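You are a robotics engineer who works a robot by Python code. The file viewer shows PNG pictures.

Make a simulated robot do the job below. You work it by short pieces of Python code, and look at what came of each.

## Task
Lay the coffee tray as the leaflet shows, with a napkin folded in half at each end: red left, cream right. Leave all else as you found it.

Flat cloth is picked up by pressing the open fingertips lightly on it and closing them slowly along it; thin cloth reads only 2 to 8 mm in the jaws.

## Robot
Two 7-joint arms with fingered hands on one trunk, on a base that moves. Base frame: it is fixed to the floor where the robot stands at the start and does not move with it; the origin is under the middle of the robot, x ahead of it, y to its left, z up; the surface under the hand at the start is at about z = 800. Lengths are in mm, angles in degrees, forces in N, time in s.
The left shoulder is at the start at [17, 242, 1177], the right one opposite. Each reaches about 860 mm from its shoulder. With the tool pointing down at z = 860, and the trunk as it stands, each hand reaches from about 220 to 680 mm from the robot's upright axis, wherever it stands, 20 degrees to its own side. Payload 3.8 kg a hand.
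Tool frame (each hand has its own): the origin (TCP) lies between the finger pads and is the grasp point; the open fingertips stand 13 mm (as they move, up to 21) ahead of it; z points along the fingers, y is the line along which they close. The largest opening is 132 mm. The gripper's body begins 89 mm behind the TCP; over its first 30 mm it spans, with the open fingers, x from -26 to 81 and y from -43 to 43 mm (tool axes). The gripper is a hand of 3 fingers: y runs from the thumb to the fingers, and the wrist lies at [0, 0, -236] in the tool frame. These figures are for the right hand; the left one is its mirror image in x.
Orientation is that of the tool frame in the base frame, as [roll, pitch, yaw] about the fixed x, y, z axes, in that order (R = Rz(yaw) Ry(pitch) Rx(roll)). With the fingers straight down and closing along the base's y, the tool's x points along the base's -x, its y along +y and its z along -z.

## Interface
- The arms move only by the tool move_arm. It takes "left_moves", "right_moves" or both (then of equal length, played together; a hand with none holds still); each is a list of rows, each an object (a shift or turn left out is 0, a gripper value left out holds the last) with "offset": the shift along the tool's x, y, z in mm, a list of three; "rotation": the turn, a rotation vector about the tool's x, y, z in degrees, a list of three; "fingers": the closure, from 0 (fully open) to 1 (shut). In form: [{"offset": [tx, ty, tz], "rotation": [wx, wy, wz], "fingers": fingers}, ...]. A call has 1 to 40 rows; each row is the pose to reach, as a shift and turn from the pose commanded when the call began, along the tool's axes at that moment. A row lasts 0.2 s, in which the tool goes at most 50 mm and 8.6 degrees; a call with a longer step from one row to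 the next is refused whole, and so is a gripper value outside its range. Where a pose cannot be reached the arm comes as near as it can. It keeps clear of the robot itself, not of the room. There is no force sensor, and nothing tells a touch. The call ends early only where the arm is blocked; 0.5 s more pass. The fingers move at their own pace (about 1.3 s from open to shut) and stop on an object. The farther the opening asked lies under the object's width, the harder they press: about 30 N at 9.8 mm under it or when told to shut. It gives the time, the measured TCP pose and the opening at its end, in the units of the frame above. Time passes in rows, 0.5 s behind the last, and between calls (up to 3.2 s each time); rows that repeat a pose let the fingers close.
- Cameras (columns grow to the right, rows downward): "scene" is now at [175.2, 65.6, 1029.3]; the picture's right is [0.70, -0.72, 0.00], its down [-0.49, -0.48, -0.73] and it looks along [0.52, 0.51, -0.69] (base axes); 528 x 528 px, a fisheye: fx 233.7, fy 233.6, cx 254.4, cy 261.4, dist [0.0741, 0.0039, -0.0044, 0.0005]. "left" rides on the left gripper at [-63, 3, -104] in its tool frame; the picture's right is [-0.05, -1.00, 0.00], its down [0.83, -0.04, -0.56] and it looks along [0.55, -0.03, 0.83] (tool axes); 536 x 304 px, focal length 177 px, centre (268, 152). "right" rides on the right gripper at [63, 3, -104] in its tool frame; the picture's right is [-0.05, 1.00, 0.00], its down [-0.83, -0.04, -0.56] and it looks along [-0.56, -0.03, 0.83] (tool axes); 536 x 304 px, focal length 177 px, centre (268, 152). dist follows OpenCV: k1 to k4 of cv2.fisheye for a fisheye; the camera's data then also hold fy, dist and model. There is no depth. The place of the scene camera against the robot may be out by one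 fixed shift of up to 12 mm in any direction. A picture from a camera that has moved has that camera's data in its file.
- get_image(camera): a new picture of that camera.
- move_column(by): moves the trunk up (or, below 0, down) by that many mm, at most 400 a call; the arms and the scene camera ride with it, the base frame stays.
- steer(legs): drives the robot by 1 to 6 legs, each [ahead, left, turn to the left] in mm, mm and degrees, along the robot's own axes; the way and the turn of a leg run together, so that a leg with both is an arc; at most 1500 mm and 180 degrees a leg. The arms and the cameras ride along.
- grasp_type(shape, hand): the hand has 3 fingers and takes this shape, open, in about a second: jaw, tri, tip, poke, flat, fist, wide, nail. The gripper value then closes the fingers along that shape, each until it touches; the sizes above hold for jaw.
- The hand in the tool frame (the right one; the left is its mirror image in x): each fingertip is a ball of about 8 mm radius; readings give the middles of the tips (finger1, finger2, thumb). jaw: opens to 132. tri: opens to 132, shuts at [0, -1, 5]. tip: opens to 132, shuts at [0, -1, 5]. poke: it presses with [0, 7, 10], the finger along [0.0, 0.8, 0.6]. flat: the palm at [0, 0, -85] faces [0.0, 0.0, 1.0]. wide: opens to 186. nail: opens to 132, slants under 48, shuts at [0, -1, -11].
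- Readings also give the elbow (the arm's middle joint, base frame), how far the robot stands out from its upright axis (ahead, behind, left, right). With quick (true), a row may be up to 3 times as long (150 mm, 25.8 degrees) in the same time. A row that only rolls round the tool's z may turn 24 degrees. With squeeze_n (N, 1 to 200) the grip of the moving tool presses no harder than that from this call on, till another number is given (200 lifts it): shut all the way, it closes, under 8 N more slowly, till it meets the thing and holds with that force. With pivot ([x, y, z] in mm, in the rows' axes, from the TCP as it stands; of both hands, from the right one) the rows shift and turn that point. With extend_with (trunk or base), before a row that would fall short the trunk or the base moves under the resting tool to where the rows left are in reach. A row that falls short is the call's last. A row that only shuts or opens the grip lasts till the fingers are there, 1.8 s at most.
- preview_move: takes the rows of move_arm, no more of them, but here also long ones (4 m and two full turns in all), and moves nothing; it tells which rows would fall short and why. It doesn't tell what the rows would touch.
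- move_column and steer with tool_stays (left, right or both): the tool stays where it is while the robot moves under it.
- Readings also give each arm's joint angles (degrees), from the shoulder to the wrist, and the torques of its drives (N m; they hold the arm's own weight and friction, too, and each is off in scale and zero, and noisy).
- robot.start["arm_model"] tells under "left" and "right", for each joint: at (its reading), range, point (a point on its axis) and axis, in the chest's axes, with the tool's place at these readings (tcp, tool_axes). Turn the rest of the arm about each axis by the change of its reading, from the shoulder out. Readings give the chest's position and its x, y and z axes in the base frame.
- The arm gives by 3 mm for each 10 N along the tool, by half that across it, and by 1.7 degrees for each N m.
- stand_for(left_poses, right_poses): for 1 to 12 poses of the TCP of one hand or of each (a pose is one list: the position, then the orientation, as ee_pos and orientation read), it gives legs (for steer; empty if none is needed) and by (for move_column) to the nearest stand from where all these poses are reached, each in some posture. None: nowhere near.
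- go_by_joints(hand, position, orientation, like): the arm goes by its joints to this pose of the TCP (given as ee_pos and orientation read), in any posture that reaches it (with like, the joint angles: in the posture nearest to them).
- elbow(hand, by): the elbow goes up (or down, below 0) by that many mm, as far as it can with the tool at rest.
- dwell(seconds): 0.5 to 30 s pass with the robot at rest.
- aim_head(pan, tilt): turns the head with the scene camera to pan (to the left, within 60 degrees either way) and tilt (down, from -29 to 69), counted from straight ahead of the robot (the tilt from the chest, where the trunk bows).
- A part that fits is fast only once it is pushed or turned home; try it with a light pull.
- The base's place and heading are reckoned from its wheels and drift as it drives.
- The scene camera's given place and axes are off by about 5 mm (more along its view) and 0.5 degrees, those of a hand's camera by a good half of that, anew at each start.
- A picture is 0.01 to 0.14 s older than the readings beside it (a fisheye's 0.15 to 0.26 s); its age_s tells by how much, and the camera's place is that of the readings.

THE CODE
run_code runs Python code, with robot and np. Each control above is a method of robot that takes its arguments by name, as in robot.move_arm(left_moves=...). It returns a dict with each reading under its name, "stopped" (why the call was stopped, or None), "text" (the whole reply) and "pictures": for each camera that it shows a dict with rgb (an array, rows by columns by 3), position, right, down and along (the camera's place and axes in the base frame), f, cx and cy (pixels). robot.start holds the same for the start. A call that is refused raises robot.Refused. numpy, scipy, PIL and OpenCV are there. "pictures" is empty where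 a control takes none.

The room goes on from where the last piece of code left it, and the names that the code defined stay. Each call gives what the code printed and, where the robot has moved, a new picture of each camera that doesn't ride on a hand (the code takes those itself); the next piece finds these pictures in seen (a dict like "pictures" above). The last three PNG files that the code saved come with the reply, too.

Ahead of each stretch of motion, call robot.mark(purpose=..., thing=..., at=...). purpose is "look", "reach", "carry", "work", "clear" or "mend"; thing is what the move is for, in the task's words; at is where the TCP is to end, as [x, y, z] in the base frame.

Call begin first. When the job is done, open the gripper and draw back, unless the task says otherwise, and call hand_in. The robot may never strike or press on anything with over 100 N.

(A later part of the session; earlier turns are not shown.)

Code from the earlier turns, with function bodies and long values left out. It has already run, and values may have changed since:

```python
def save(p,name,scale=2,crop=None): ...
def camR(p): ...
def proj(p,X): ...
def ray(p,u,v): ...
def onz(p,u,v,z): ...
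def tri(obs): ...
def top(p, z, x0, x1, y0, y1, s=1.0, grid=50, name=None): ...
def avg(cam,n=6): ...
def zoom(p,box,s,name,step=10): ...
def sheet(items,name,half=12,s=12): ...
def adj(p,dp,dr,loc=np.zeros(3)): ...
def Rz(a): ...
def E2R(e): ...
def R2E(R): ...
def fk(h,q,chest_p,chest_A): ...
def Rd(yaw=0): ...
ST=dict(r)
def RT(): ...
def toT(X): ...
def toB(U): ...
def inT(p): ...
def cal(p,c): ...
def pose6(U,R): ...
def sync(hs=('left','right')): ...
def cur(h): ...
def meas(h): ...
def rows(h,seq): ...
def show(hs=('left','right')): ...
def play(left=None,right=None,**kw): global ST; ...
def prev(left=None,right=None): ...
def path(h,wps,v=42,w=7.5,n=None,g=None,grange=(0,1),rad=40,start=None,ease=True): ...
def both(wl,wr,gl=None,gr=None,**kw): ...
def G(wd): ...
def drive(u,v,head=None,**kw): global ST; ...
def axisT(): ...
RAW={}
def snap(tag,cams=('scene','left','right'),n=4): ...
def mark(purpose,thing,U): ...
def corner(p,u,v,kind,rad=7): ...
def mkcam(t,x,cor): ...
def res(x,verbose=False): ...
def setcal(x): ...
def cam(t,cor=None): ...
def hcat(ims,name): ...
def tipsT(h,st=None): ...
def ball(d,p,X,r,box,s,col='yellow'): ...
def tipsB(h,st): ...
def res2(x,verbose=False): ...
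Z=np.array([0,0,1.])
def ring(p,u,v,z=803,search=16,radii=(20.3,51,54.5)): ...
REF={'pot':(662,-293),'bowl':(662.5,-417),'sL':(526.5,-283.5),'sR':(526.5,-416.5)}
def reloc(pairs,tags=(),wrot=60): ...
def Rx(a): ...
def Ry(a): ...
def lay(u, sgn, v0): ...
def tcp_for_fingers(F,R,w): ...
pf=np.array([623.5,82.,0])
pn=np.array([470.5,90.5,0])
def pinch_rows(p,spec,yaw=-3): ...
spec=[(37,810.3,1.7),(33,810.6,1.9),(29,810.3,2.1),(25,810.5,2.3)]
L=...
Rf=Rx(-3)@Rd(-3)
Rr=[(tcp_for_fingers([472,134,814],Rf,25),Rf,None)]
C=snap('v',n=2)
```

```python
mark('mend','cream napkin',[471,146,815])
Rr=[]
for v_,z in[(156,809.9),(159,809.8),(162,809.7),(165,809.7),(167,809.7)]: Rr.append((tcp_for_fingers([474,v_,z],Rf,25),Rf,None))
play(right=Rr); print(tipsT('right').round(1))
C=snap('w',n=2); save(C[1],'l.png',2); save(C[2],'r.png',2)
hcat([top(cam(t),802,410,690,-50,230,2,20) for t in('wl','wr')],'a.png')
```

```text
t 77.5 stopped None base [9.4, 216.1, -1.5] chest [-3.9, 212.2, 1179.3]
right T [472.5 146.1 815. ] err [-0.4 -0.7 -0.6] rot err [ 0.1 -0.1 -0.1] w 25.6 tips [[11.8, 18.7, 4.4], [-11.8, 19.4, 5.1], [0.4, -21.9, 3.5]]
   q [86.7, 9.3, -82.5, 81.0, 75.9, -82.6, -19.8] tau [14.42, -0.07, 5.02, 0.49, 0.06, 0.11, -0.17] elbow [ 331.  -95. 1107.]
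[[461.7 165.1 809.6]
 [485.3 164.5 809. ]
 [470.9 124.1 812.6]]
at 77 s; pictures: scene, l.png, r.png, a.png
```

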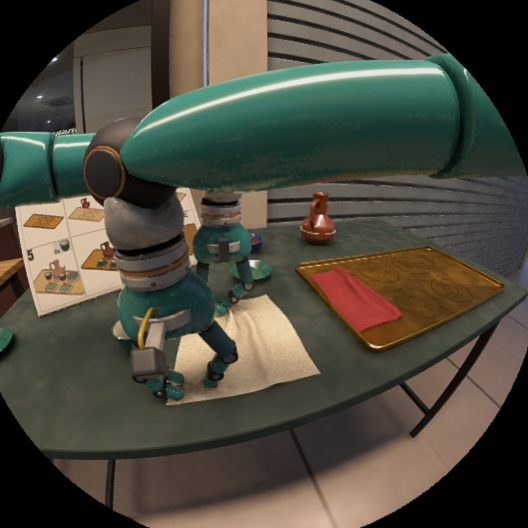

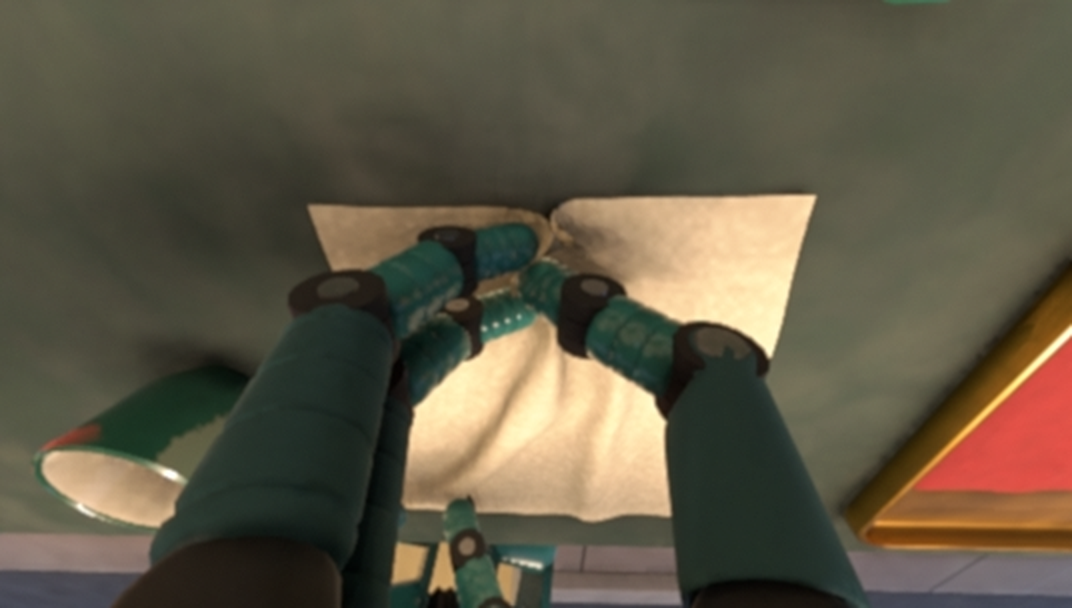

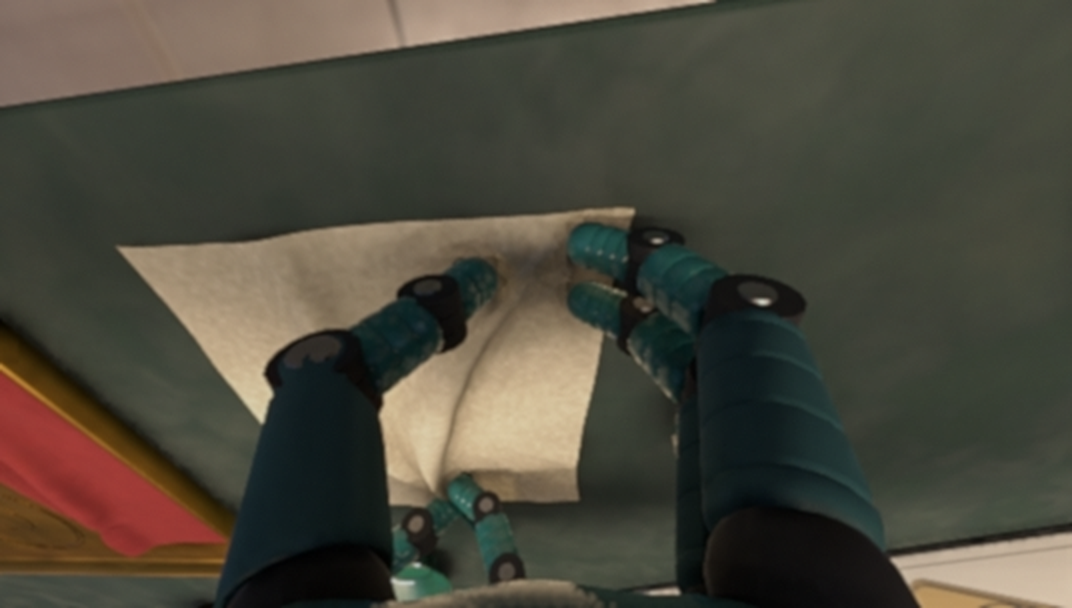

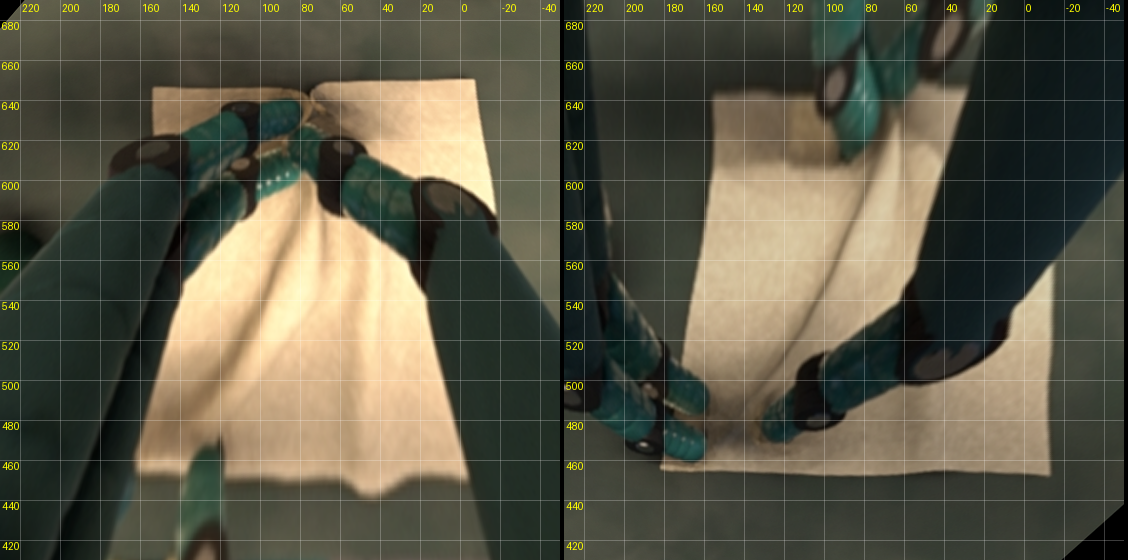

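```python
pn=np.array([477,81.5,0]); Rn=Rx(0.4)@Rd(-1)
mark('mend','cream napkin',pn+814*Z)
p0=cur('right')[0]
Rr=[(p0+7*Z,Rf,None)]+path('right',[(p0+[2,-20,16],Rn),(pn+[0,4,832],Rn),(pn+822*Z,Rn)],start=(p0+7*Z,Rf),n=6,g=G(46),rad=10)
Rr+=[(pn+z*Z,Rn,None) for z in(817.5,815.2,814.2)]
play(right=Rr); print(tipsT('right').round(1))
C=snap('x',n=2)
play(right=[(pn+z*Z,Rn,G(w)) for w,z in((42,814.0),(38,814.2),(34,813.9))]); print(tipsT('right').round(1))
C=snap('y',n=2); save(C[1],'l.png',2); save(C[2],'r.png',2)
hcat([top(cam(t),802,410,690,-50,230,2,20) for t in('xr','yr','yl')],'a.png')
```

```text
t 79.7 stopped None base [9.3, 216.1, -1.5] chest [-3.9, 212.3, 1179.3]
right T [477.   82.2 814.1] err [ 0.   0.7 -0.1] rot err [-0.2 -0.2  0. ] w 46.0 tips [[11.9, 31.2, 5.3], [-11.3, 30.1, 5.0], [0.1, -32.0, 3.0]]
   q [83.3, 20.5, -80.9, 87.6, 76.2, -80.1, -27.4] tau [14.68, 2.34, 4.83, 0.68, -0.26, -0.19, -0.09] elbow [ 311. -163. 1109.]
[[465.7 113.6 808.9]
 [488.8 112.1 809.2]
 [476.4  50.2 811. ]]
t 81.5 stopped None base [9.3, 216.1, -1.5] chest [-4.0, 212.4, 1179.4]
right T [475.9  83.2 814.5] err [-1.1  1.7  0.6] rot err [-0.1 -0.2  0. ] w 33.1 tips [[11.8, 24.4, 5.2], [-11.9, 23.9, 4.5], [0.3, -25.2, 3.7]]
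   q [83.2, 20.5, -80.9, 87.6, 76.1, -80.0, -27.3] tau [14.95, 1.67, 4.48, 0.36, -0.02, -0.32, -0.15] elbow [ 311. -163. 1109.]
[[464.6 107.9 809.4]
 [488.2 107.  810.2]
 [475.2  58.1 810.7]]
at 81 s; pictures: scene, l.png, r.png, a.png
```

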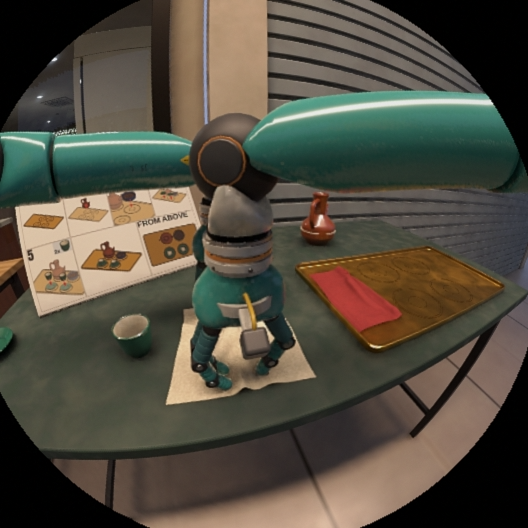

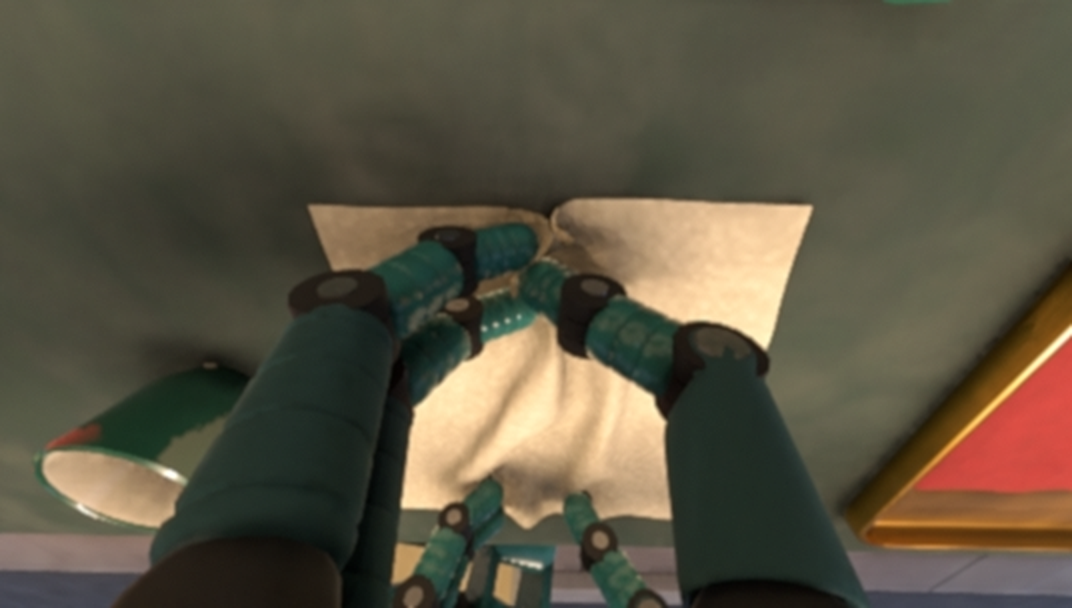

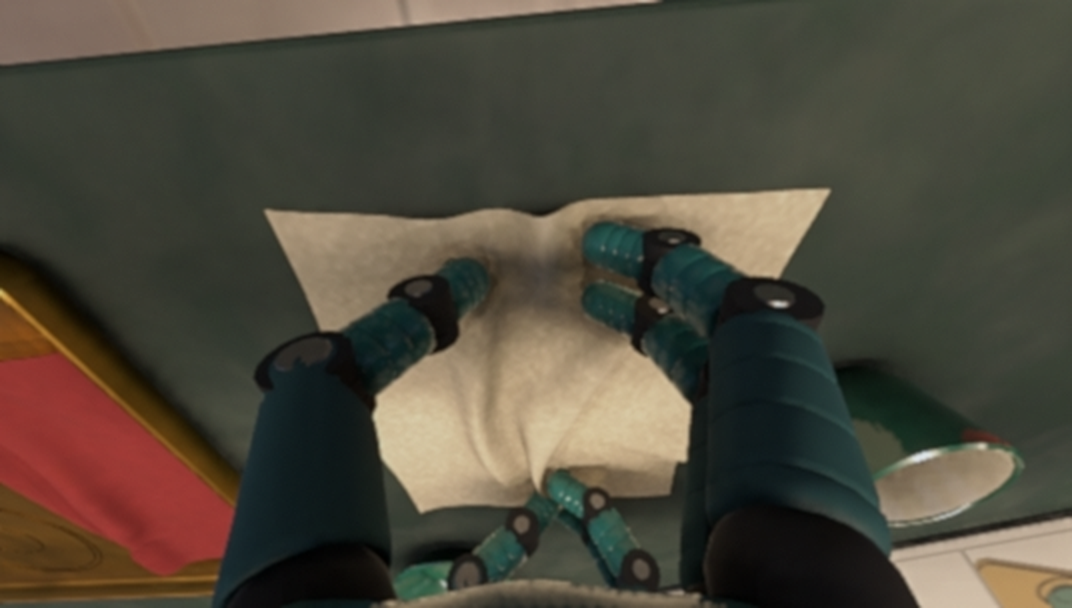

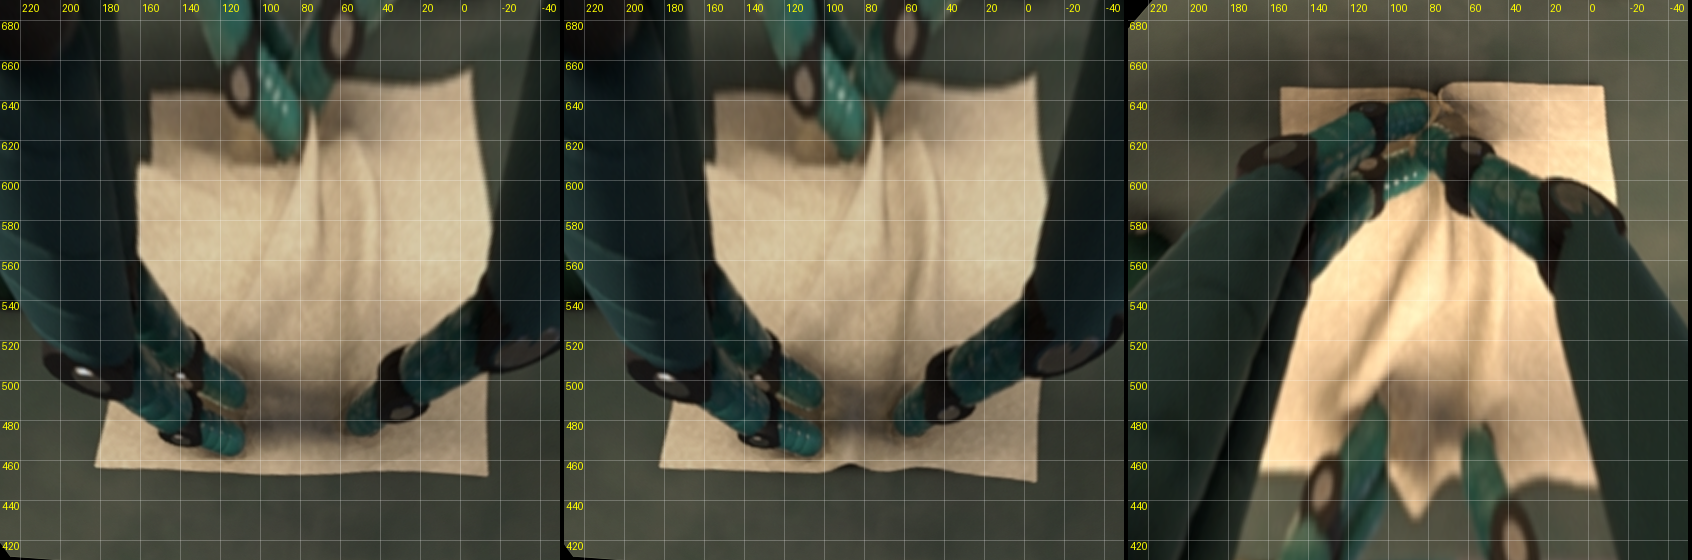

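```python
mark('work','cream napkin',pn+[0,11,814])
play(right=[(pn+[0,dv,z],Rn,G(w)) for w,dv,z in((30,2,814.2),(26,4,814.2),(22,6,814.1),(18,8,814),(14,10,813.8),(10,11,813.5),(5,11,813.2),(0,11,813.0))]); print(tipsT('right').round(1))
C=snap('z',n=2); save(C[1],'l.png',2); save(C[2],'r.png',2)
hcat([top(cam(t),802,410,690,-50,230,2,20) for t in('zr','zl')],'a.png')
```

```text
t 83.7 stopped None base [9.4, 216.1, -1.5] chest [-3.8, 212.4, 1179.3]
right T [476.1  93.4 812.7] err [-0.9  0.9 -0.3] rot err [-0.1 -0.2  0. ] w 4.2 tips [[11.8, 5.4, 3.6], [-11.8, 5.0, 2.6], [-0.5, -2.8, -0.7]]
   q [83.4, 18.8, -81.0, 86.7, 75.8, -80.1, -26.6] tau [15.34, 1.58, 5.23, 0.99, -0.02, -0.26, -0.13] elbow [ 315. -153. 1107.]
[[464.4  99.  809.1]
 [488.   98.2 810.2]
 [476.6  90.5 813.4]]
at 84 s; pictures: scene, l.png, r.png, a.png
```

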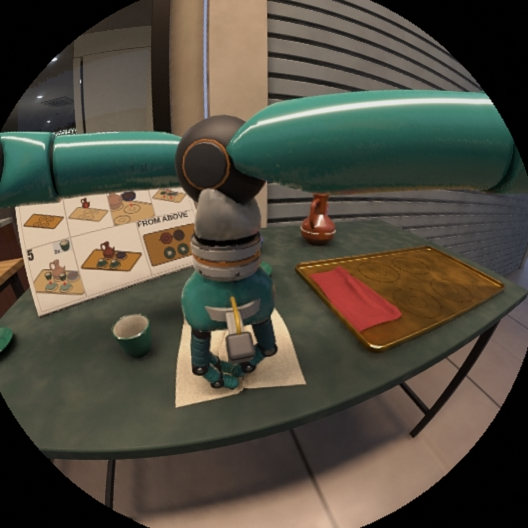

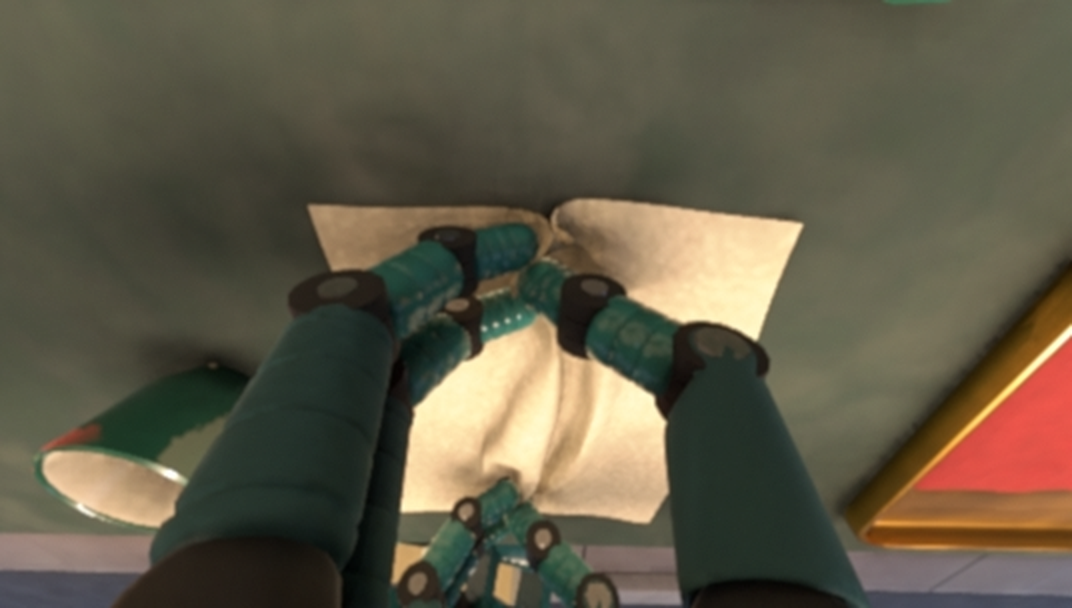

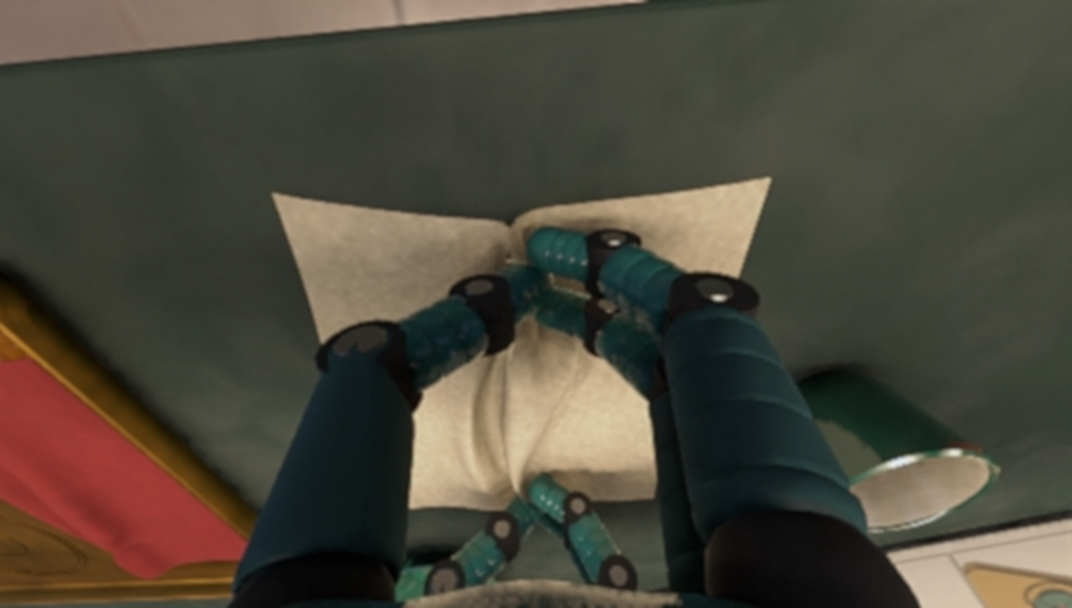

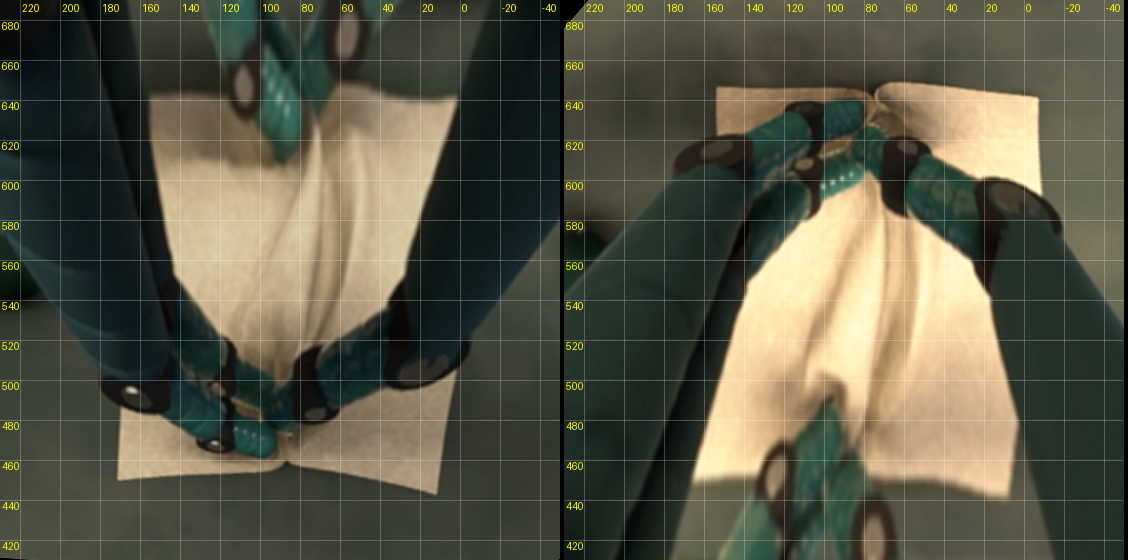

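```python
mark('carry','cream napkin',[616,84,950])
m=both([(np.array([622,81,850]),Rd(-3)),(np.array([616,84,950]),Rd())],[(np.array([475.5,91,850]),Rd(-3)),(np.array([469,84,950]),Rd())],v=20)
play(**m)
C=snap('A',n=2); save(C[1],'l.png',2); save(C[2],'r.png',2)
```

```text
t 85.9 stopped None base [9.4, 216.1, -1.5] chest [-1.6, 213.6, 1178.2]
left T [614.8  85.4 949.9] err [-1.2  1.4 -0.1] rot err [-0.2  0.1  0.1] w 5.5 tips [[-12.2, 6.9, 3.0], [12.5, 6.5, 2.6], [-0.2, -2.6, 0.3]]
   q [81.2, 38.2, -55.2, 80.5, -101.8, 100.1, -11.4] tau [25.79, 3.59, 6.77, 0.99, 0.08, -0.01, -0.05] elbow [ 531.  369. 1138.]
right T [467.8  84.2 948. ] err [-1.2  0.2 -2. ] rot err [-0.1 -0.2  0.1] w 4.4 tips [[11.8, 5.4, 3.6], [-11.8, 5.0, 2.6], [-0.5, -2.8, -0.7]]
   q [94.7, 26.0, -72.2, 95.9, 88.2, -90.5, -24.2] tau [16.39, 2.54, 5.85, -0.38, 0.05, -0.35, -0.09] elbow [ 319. -175. 1185.]
at 87 s; pictures: scene, l.png, r.png
```

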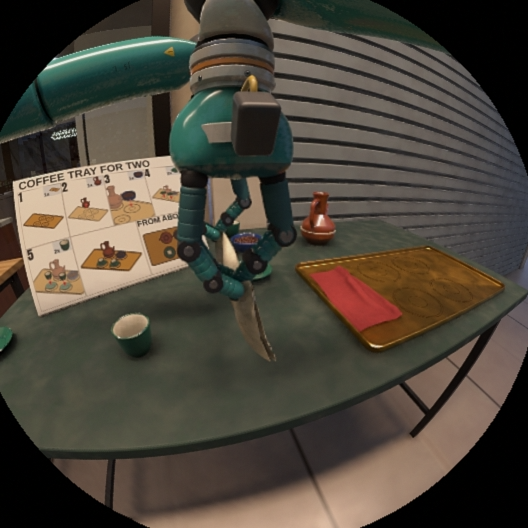

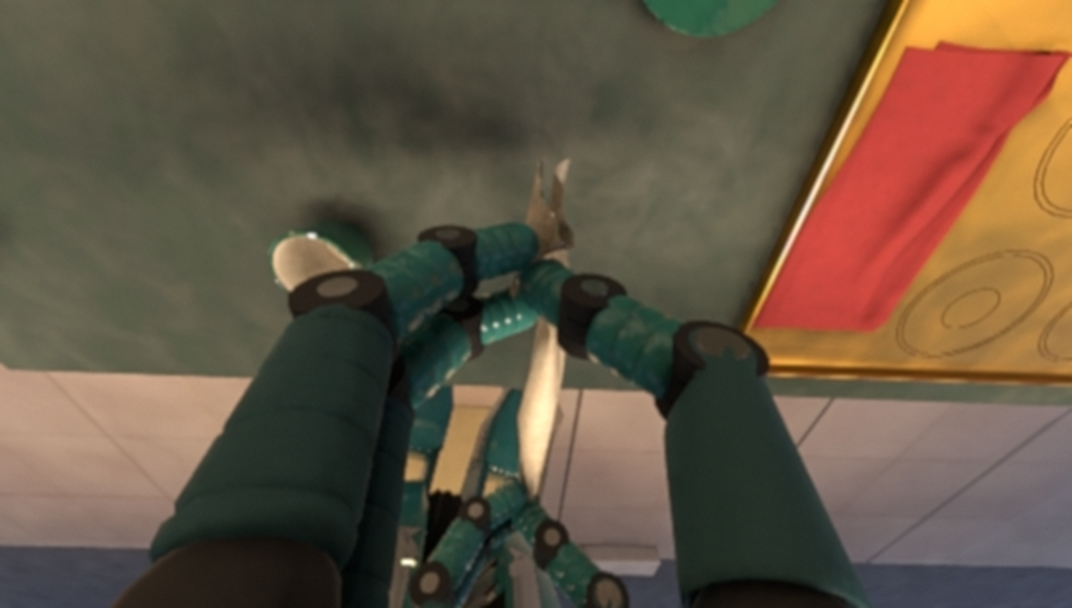

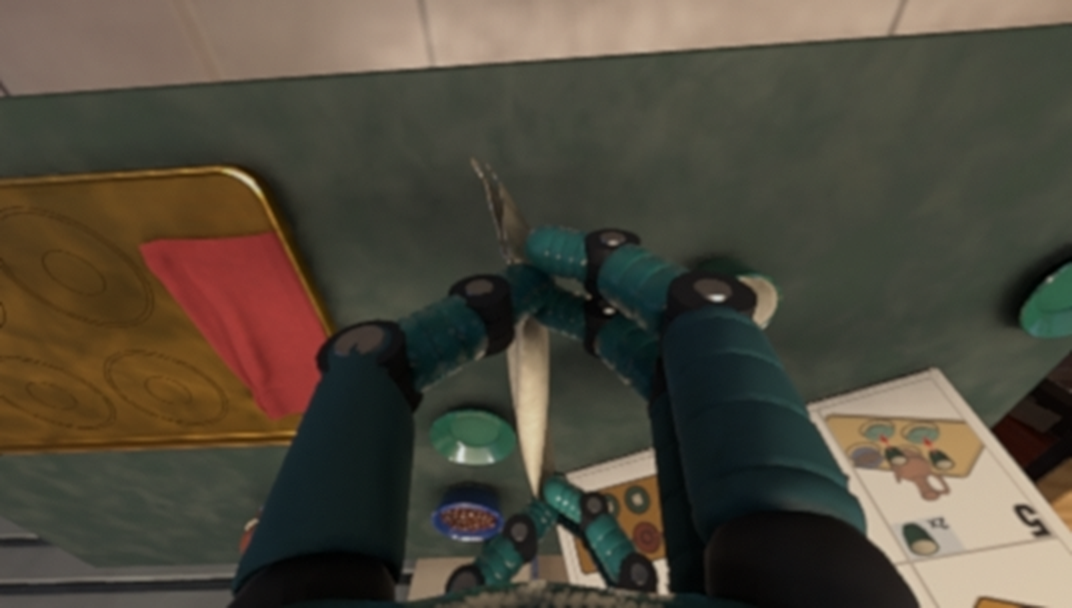

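```python
mark('carry','cream napkin',[670,-630,950])
drive(144,-522); show()
C=snap('B'); save(C[1],'l.png',2); save(C[2],'r.png',2)
hcat([top(cam(t),803,400,800,-720,-220,1.5,20) for t in('Bl','Br')],'a.png')
for t in('Bl','Br','Bs'):
    print(t,{k:(lambda r:(r[0].tolist(),round(float(r[1]),1)))(ring(cam(t),*x)) for k,x in REF.items()})
```

```text
leg [ 327. -638.    0.] 0 stopped None axis T [ 139.7 -516.4  -23.1]
t 92.8 stopped None base [313.4, -426.7, -1.8] chest [303.4, -426.1, 1178.4]
left T [ 668.6 -623.2  950. ] err [0. 0. 0.] rot err [0. 0. 0.] w 5.5 tips [[-12.2, 6.9, 3.0], [12.5, 6.5, 2.6], [-0.2, -2.6, 0.3]]
   q [81.2, 38.1, -55.2, 80.4, -101.8, 100.1, -11.5] tau [25.62, 4.66, 6.72, 1.32, 0.05, 0.0, 0.0] elbow [ 578. -340. 1137.]
right T [ 521.  -621.2  948.4] err [0. 0. 0.] rot err [0. 0. 0.] w 4.4 tips [[11.8, 5.4, 3.6], [-11.8, 5.0, 2.6], [-0.5, -2.8, -0.7]]
   q [94.7, 25.9, -72.2, 95.9, 88.2, -90.4, -24.2] tau [16.08, 2.82, 5.73, -0.31, -0.04, -0.3, -0.15] elbow [ 371. -883. 1186.]
Bl {'pot': ([660.5, -297.25], 21.6), 'bowl': ([658.75, -421.5], 29.0), 'sL': ([524.25, -286.0], 32.0), 'sR': ([523.25, -418.5], 9.9)}
Br {'pot': ([661.5, -296.75], 29.7), 'bowl': ([660.5, -421.25], 18.4), 'sL': ([525.5, -283.0], 23.7), 'sR': ([524.75, -417.0], 35.8)}
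Bs {'pot': ([663.5, -296.75], 33.1), 'bowl': ([662.25, -420.75], 31.4), 'sL': ([526.5, -284.0], 19.8), 'sR': ([525.75, -417.75], 36.4)}
at 94 s; pictures: scene, l.png, r.png, a.png
```

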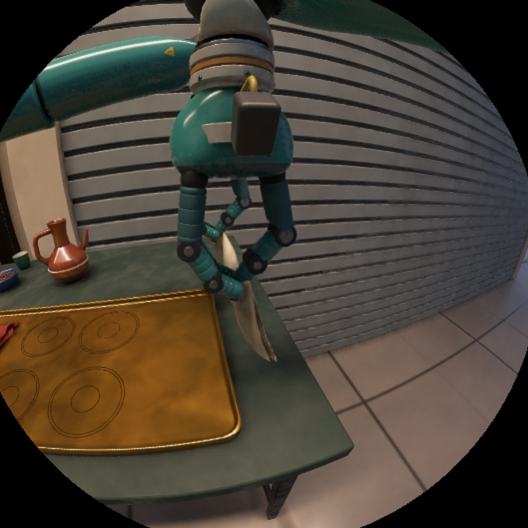

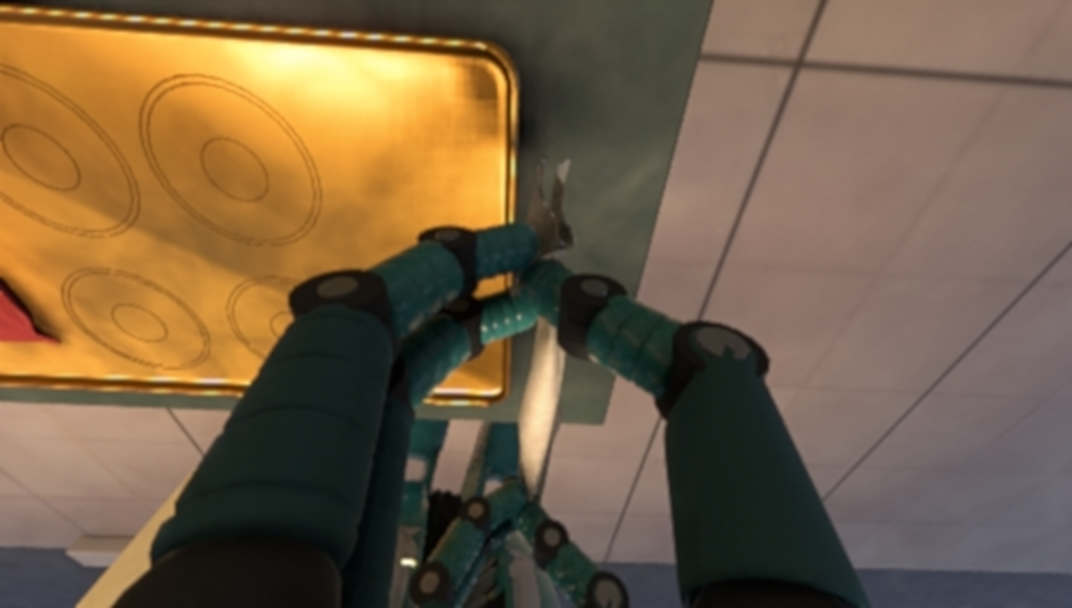

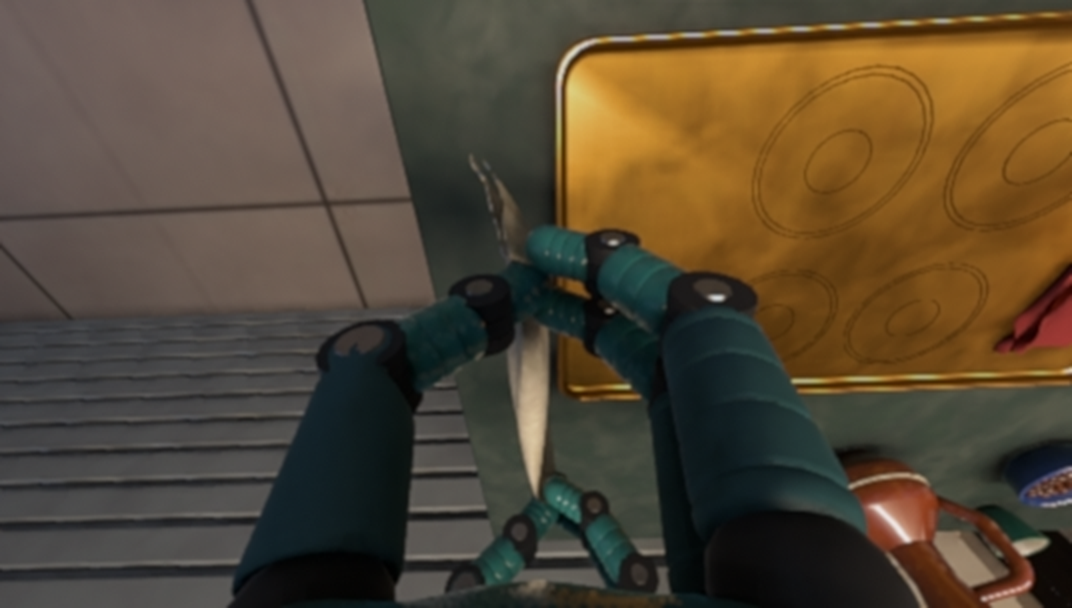

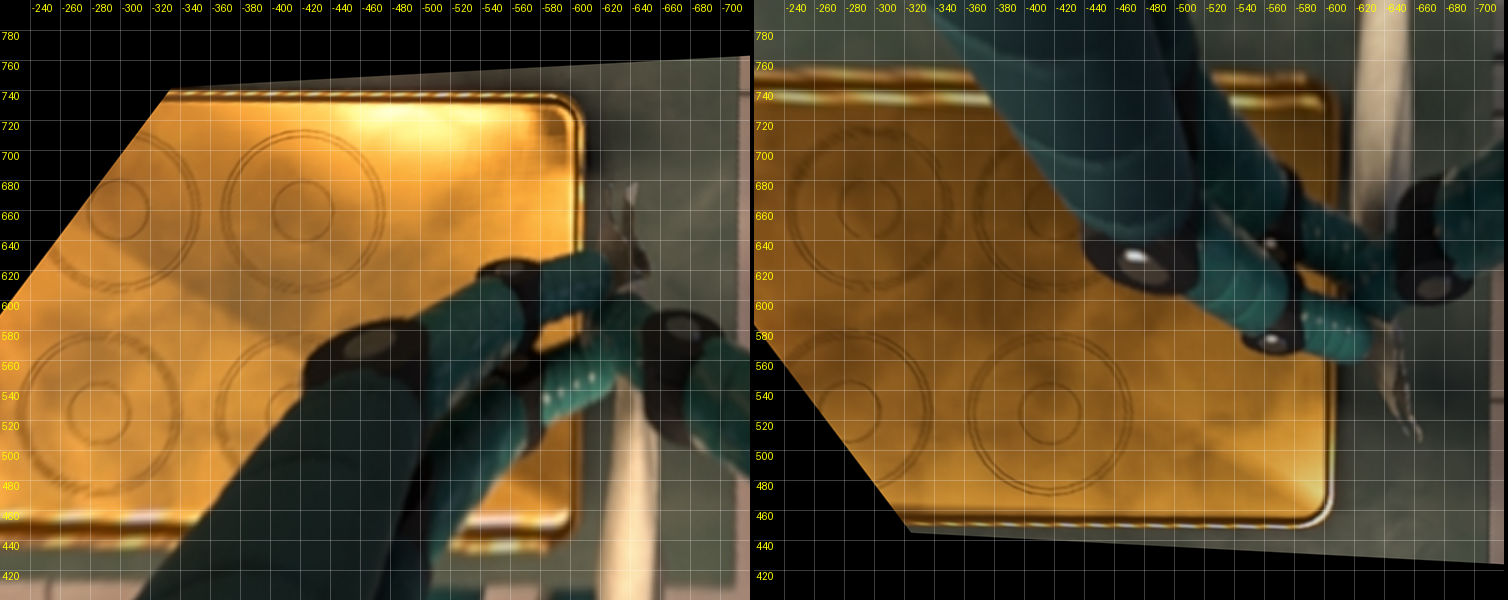

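```python
reloc([((661,-297),REF['pot']),((659.3,-421.4),REF['bowl']),((524.8,-284.5),REF['sL']),((524.75,-417),REF['sR'])],('Bl','Br','Bs'))
uf,un=668.5,521.5
def lay2(u): return [(np.array([u,-626,903]),Rd()),(np.array([u,-592,886]),Rx(-4)@Rd()),(np.array([u,-527,830]),Rx(-15)@Rd()),(np.array([u,-497,822]),Rx(-18)@Rd())]
m=both(lay2(uf),lay2(un),v=11,rad=12); print(len(m['left']))
prev(**m)
mark('carry','cream napkin',[uf,-497,822])
play(**m)
C=snap('C'); save(C[1],'l.png',2); save(C[2],'r.png',2)
hcat([top(cam(t),805,440,760,-640,-420,2,20) for t in('Cl','Cr','Cs')],'a.png')
```

```text
reloc [-3.68 -7.02  0.91] res [-0.  -0.4 -0.2 -0.9 -0.9  0.4  1.2  0.9  0.9] COR [ -1.13 -12.02   1.65]
21
every row is in reach
left fingertips at the last pose, as now bent (base frame): [[805.0, -212.0, 816.0], [783.0, -221.0, 817.0], [797.0, -224.0, 822.0]]
right fingertips at the last pose, as now bent (base frame): [[646.0, -275.0, 819.0], [669.0, -266.0, 819.0], [660.0, -277.0, 824.0]]
t 98.5 stopped None base [313.4, -426.8, -1.8] chest [303.3, -426.3, 1178.4]
left T [ 668.3 -497.2  822.3] err [-0.2 -0.2  0.3] rot err [0.1 0.3 0. ] w 5.5 tips [[-12.2, 6.9, 3.0], [12.5, 6.5, 2.6], [-0.2, -2.6, 0.3]]
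   q [50.7, 60.1, -48.5, 99.7, -102.4, 70.7, -24.3] tau [19.6, 6.34, 6.92, 1.56, 0.14, -0.18, -0.05] elbow [ 529. -162. 1071.]
right T [ 521.7 -498.5  822.2] err [ 0.2 -1.5  0.2] rot err [ 0.3 -0.2  0. ] w 3.6 tips [[11.8, 5.4, 3.6], [-11.8, 5.0, 2.6], [-0.5, -2.8, -0.7]]
   q [94.2, -10.8, -86.0, 62.0, 77.2, -93.1, -19.3] tau [13.62, 1.27, 4.44, -0.16, -0.18, -0.44, -0.19] elbow [ 396. -691. 1122.]
at 98 s; pictures: scene, l.png, r.png, a.png
```

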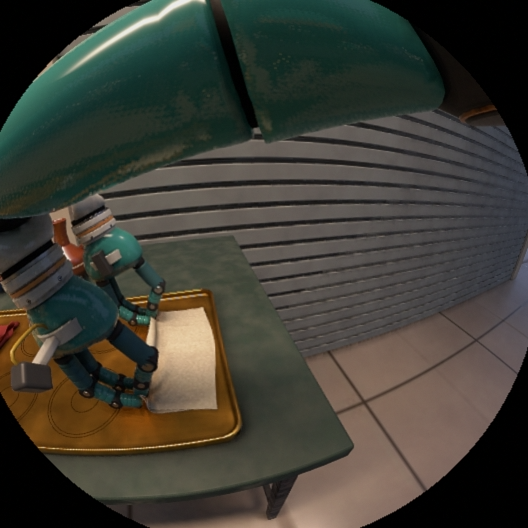

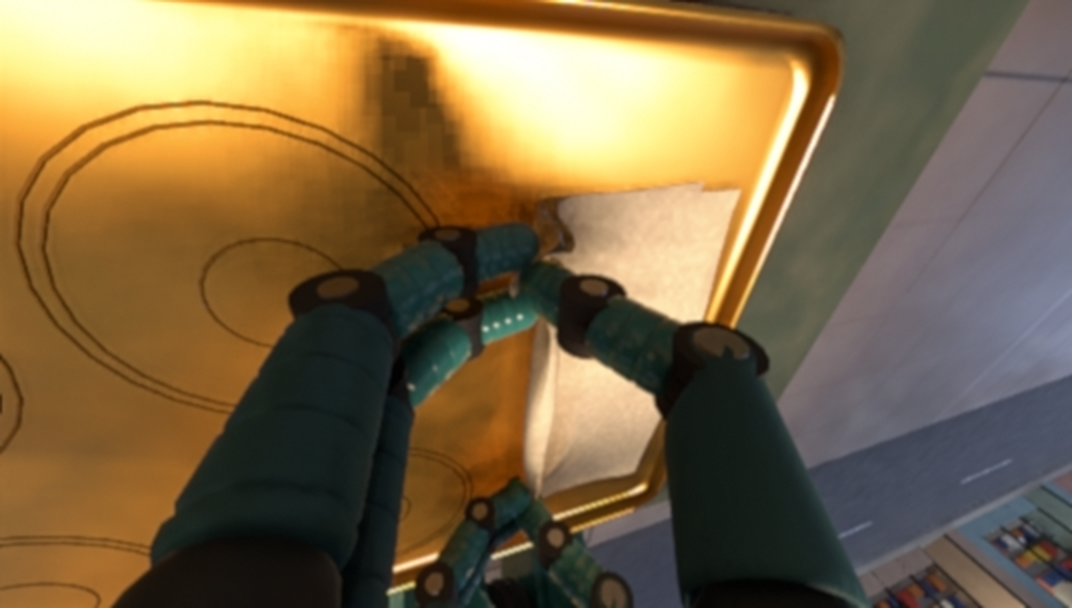

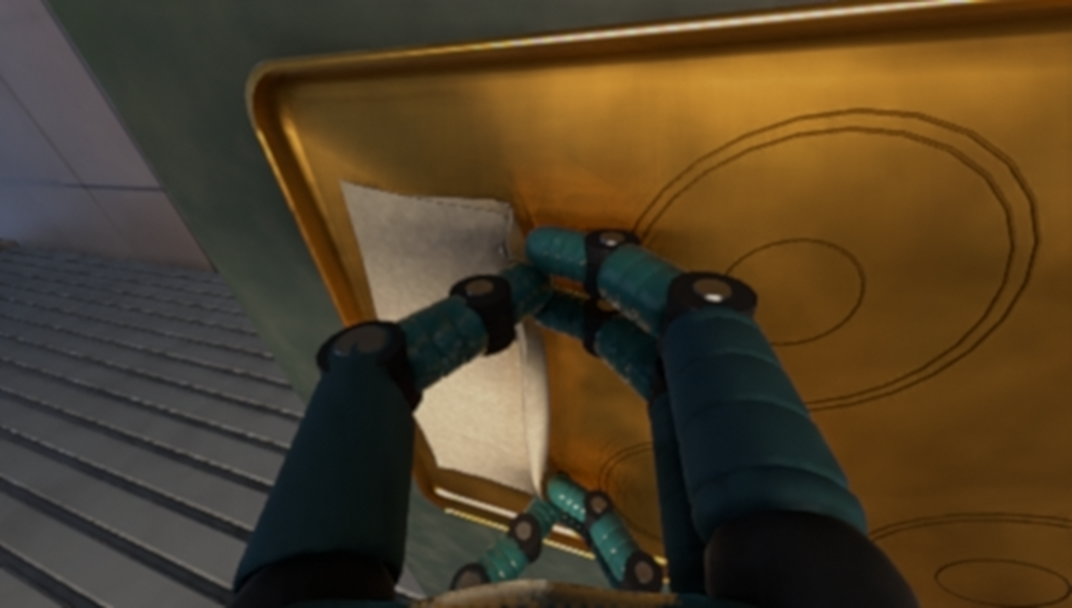

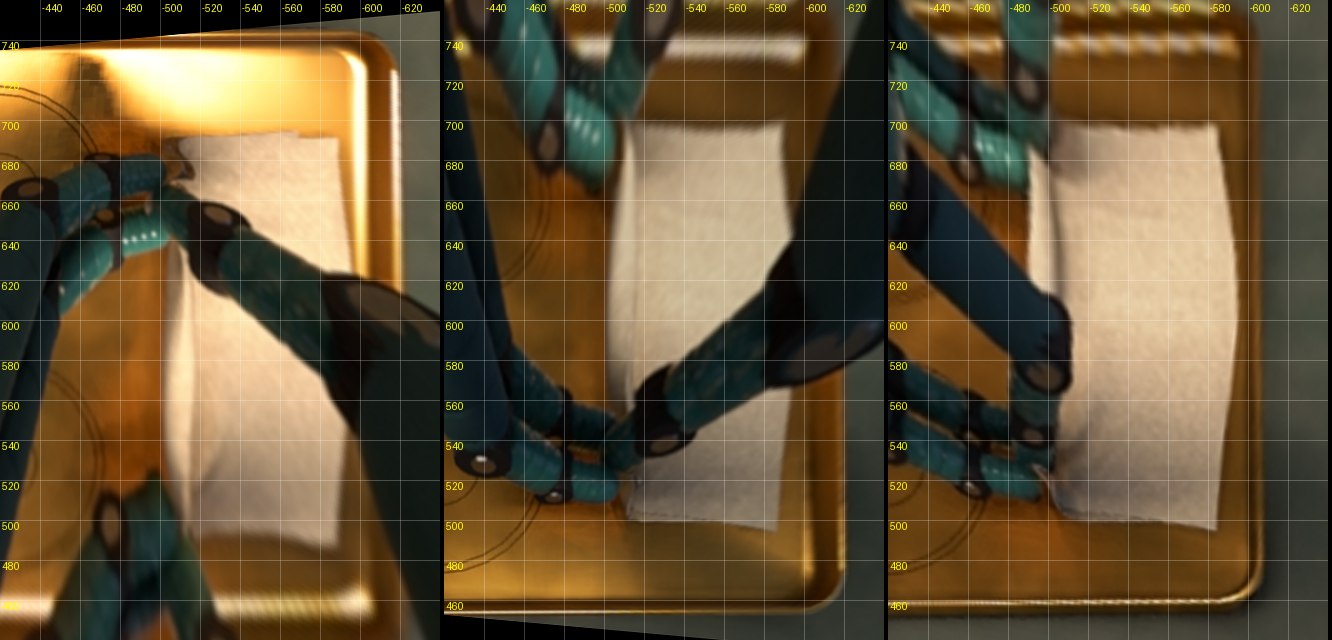

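```python
print(ST['time'],cur('left')[0],cur('right')[0])
Rt=Rx(-18)@Rd()
mark('clear','cream napkin',[uf,-478,827])
spec=[(3,0,None),(5,0,None),(7,1,13),(11,2.5,21),(15,4,28),(19,5,28)]
L=[(np.array([uf,-497+d,822+e]),Rt,None if w is None else G(w)) for d,e,w in spec]
Rr=[(np.array([un,-497+d,822+e]),Rt,None if w is None else G(w)) for d,e,w in spec]
play(left=L,right=Rr)
C=snap('D'); save(C[1],'l.png',2); save(C[2],'r.png',2)
hcat([top(cam(t),805,440,760,-640,-420,2,20) for t in('Dl','Dr','Ds')],'a.png')
```

```text
98.5 [ 668.5 -497.   822. ] [ 521.5 -497.   822. ]
t 100.1 stopped None base [313.4, -426.7, -1.8] chest [303.3, -426.3, 1178.4]
left T [ 668.9 -477.   827.7] err [0.4 1.  0.7] rot err [0.1 0.2 0. ] w 27.7 tips [[-12.3, 21.9, 5.1], [12.2, 21.9, 4.6], [0.1, -22.6, 4.2]]
   q [49.1, 63.2, -47.4, 101.3, -100.7, 70.3, -25.8] tau [18.06, 7.1, 7.12, 1.58, 0.14, -0.2, -0.09] elbow [ 523. -146. 1080.]
right T [ 522.2 -479.3  828.7] err [ 0.7 -1.3  1.7] rot err [ 0.4 -0.2  0. ] w 28.0 tips [[12.0, 21.8, 5.1], [-12.4, 21.9, 4.8], [0.6, -22.8, 4.5]]
   q [95.3, -14.3, -84.9, 57.5, 77.4, -93.7, -20.4] tau [12.67, 1.54, 3.96, -0.24, -0.2, -0.44, -0.18] elbow [ 387. -670. 1124.]
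at 100 s; pictures: scene, l.png, r.png, a.png
```

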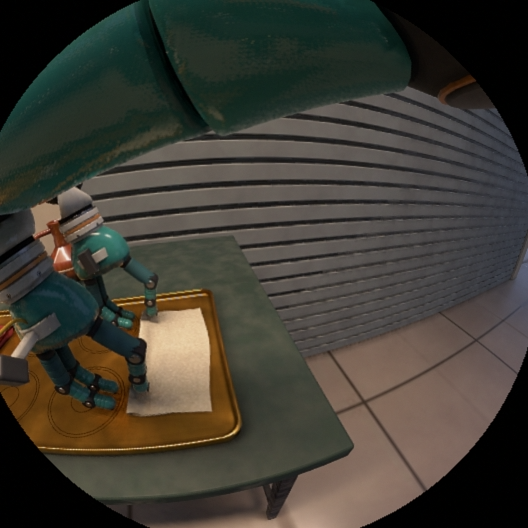

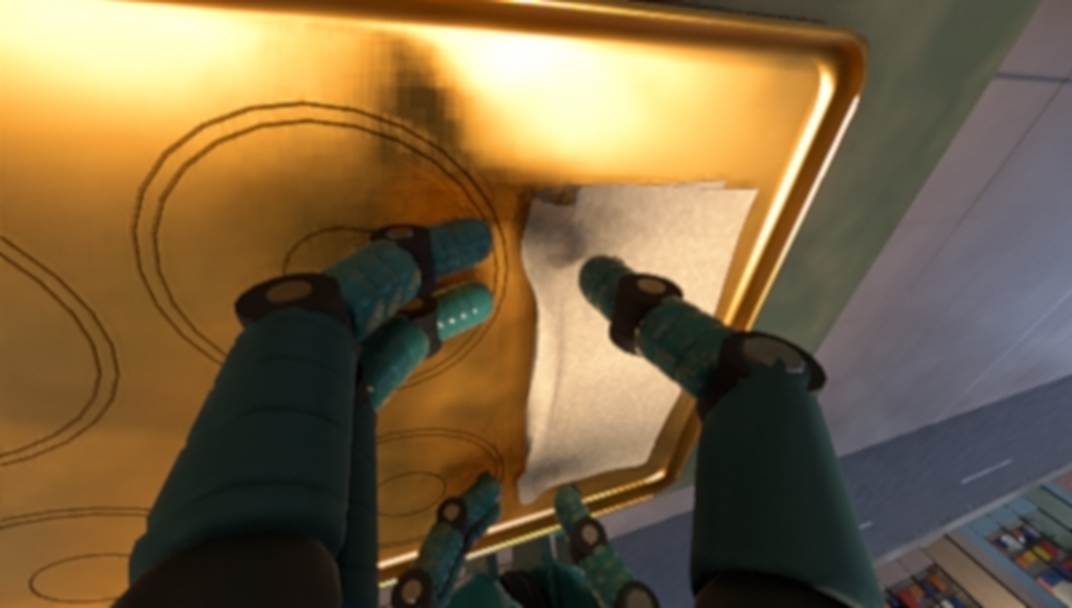

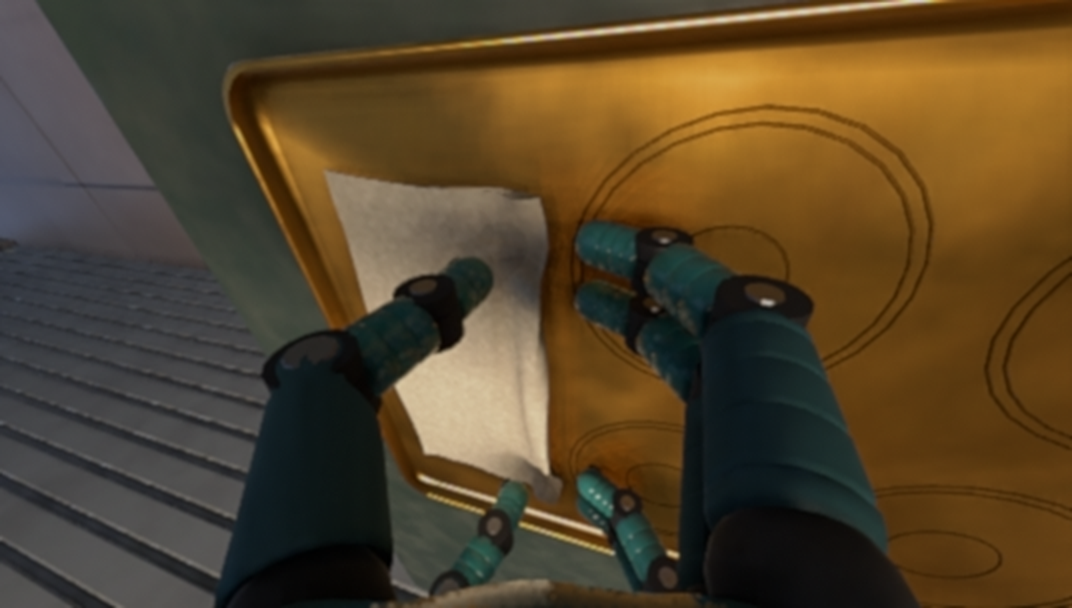

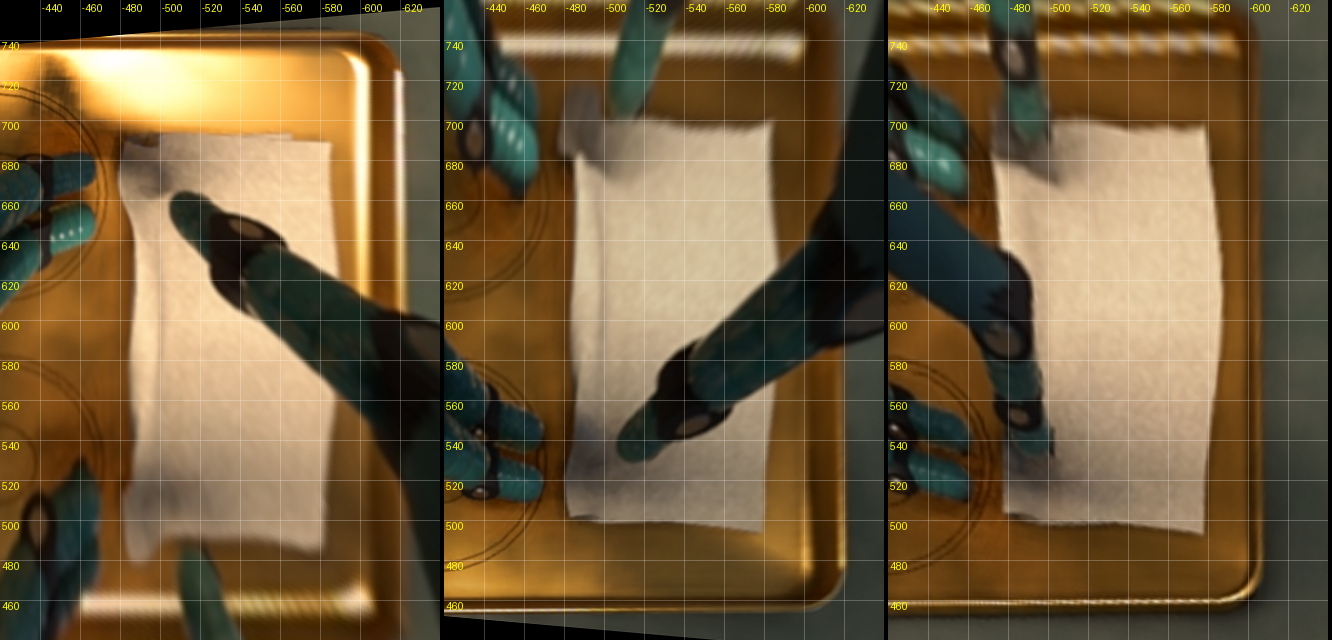

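```python
def around(t,X,half,s):
    uv=proj(cam(t),X); u,v=int(uv[0]),int(uv[1]); return zoom(RAW[t],(u-half,v-half,u+half,v+half),s,None,10)
for t in('0s','1s','0r','0l','as','al','ar'): RAW[t]['cor']=np.zeros(3)
X=[905,-245,875]
hcat([around('0s',X,40,7),around('1s',X,40,7)],'a.png')
hcat([around('Bs',X,40,7),around('qs',X,40,7)],'b.png')
hcat([around('Br',X,50,5.6),around('jr',X,50,5.6)],'c.png')
```

```text
at 100 s; pictures: a.png, b.png, c.png
```

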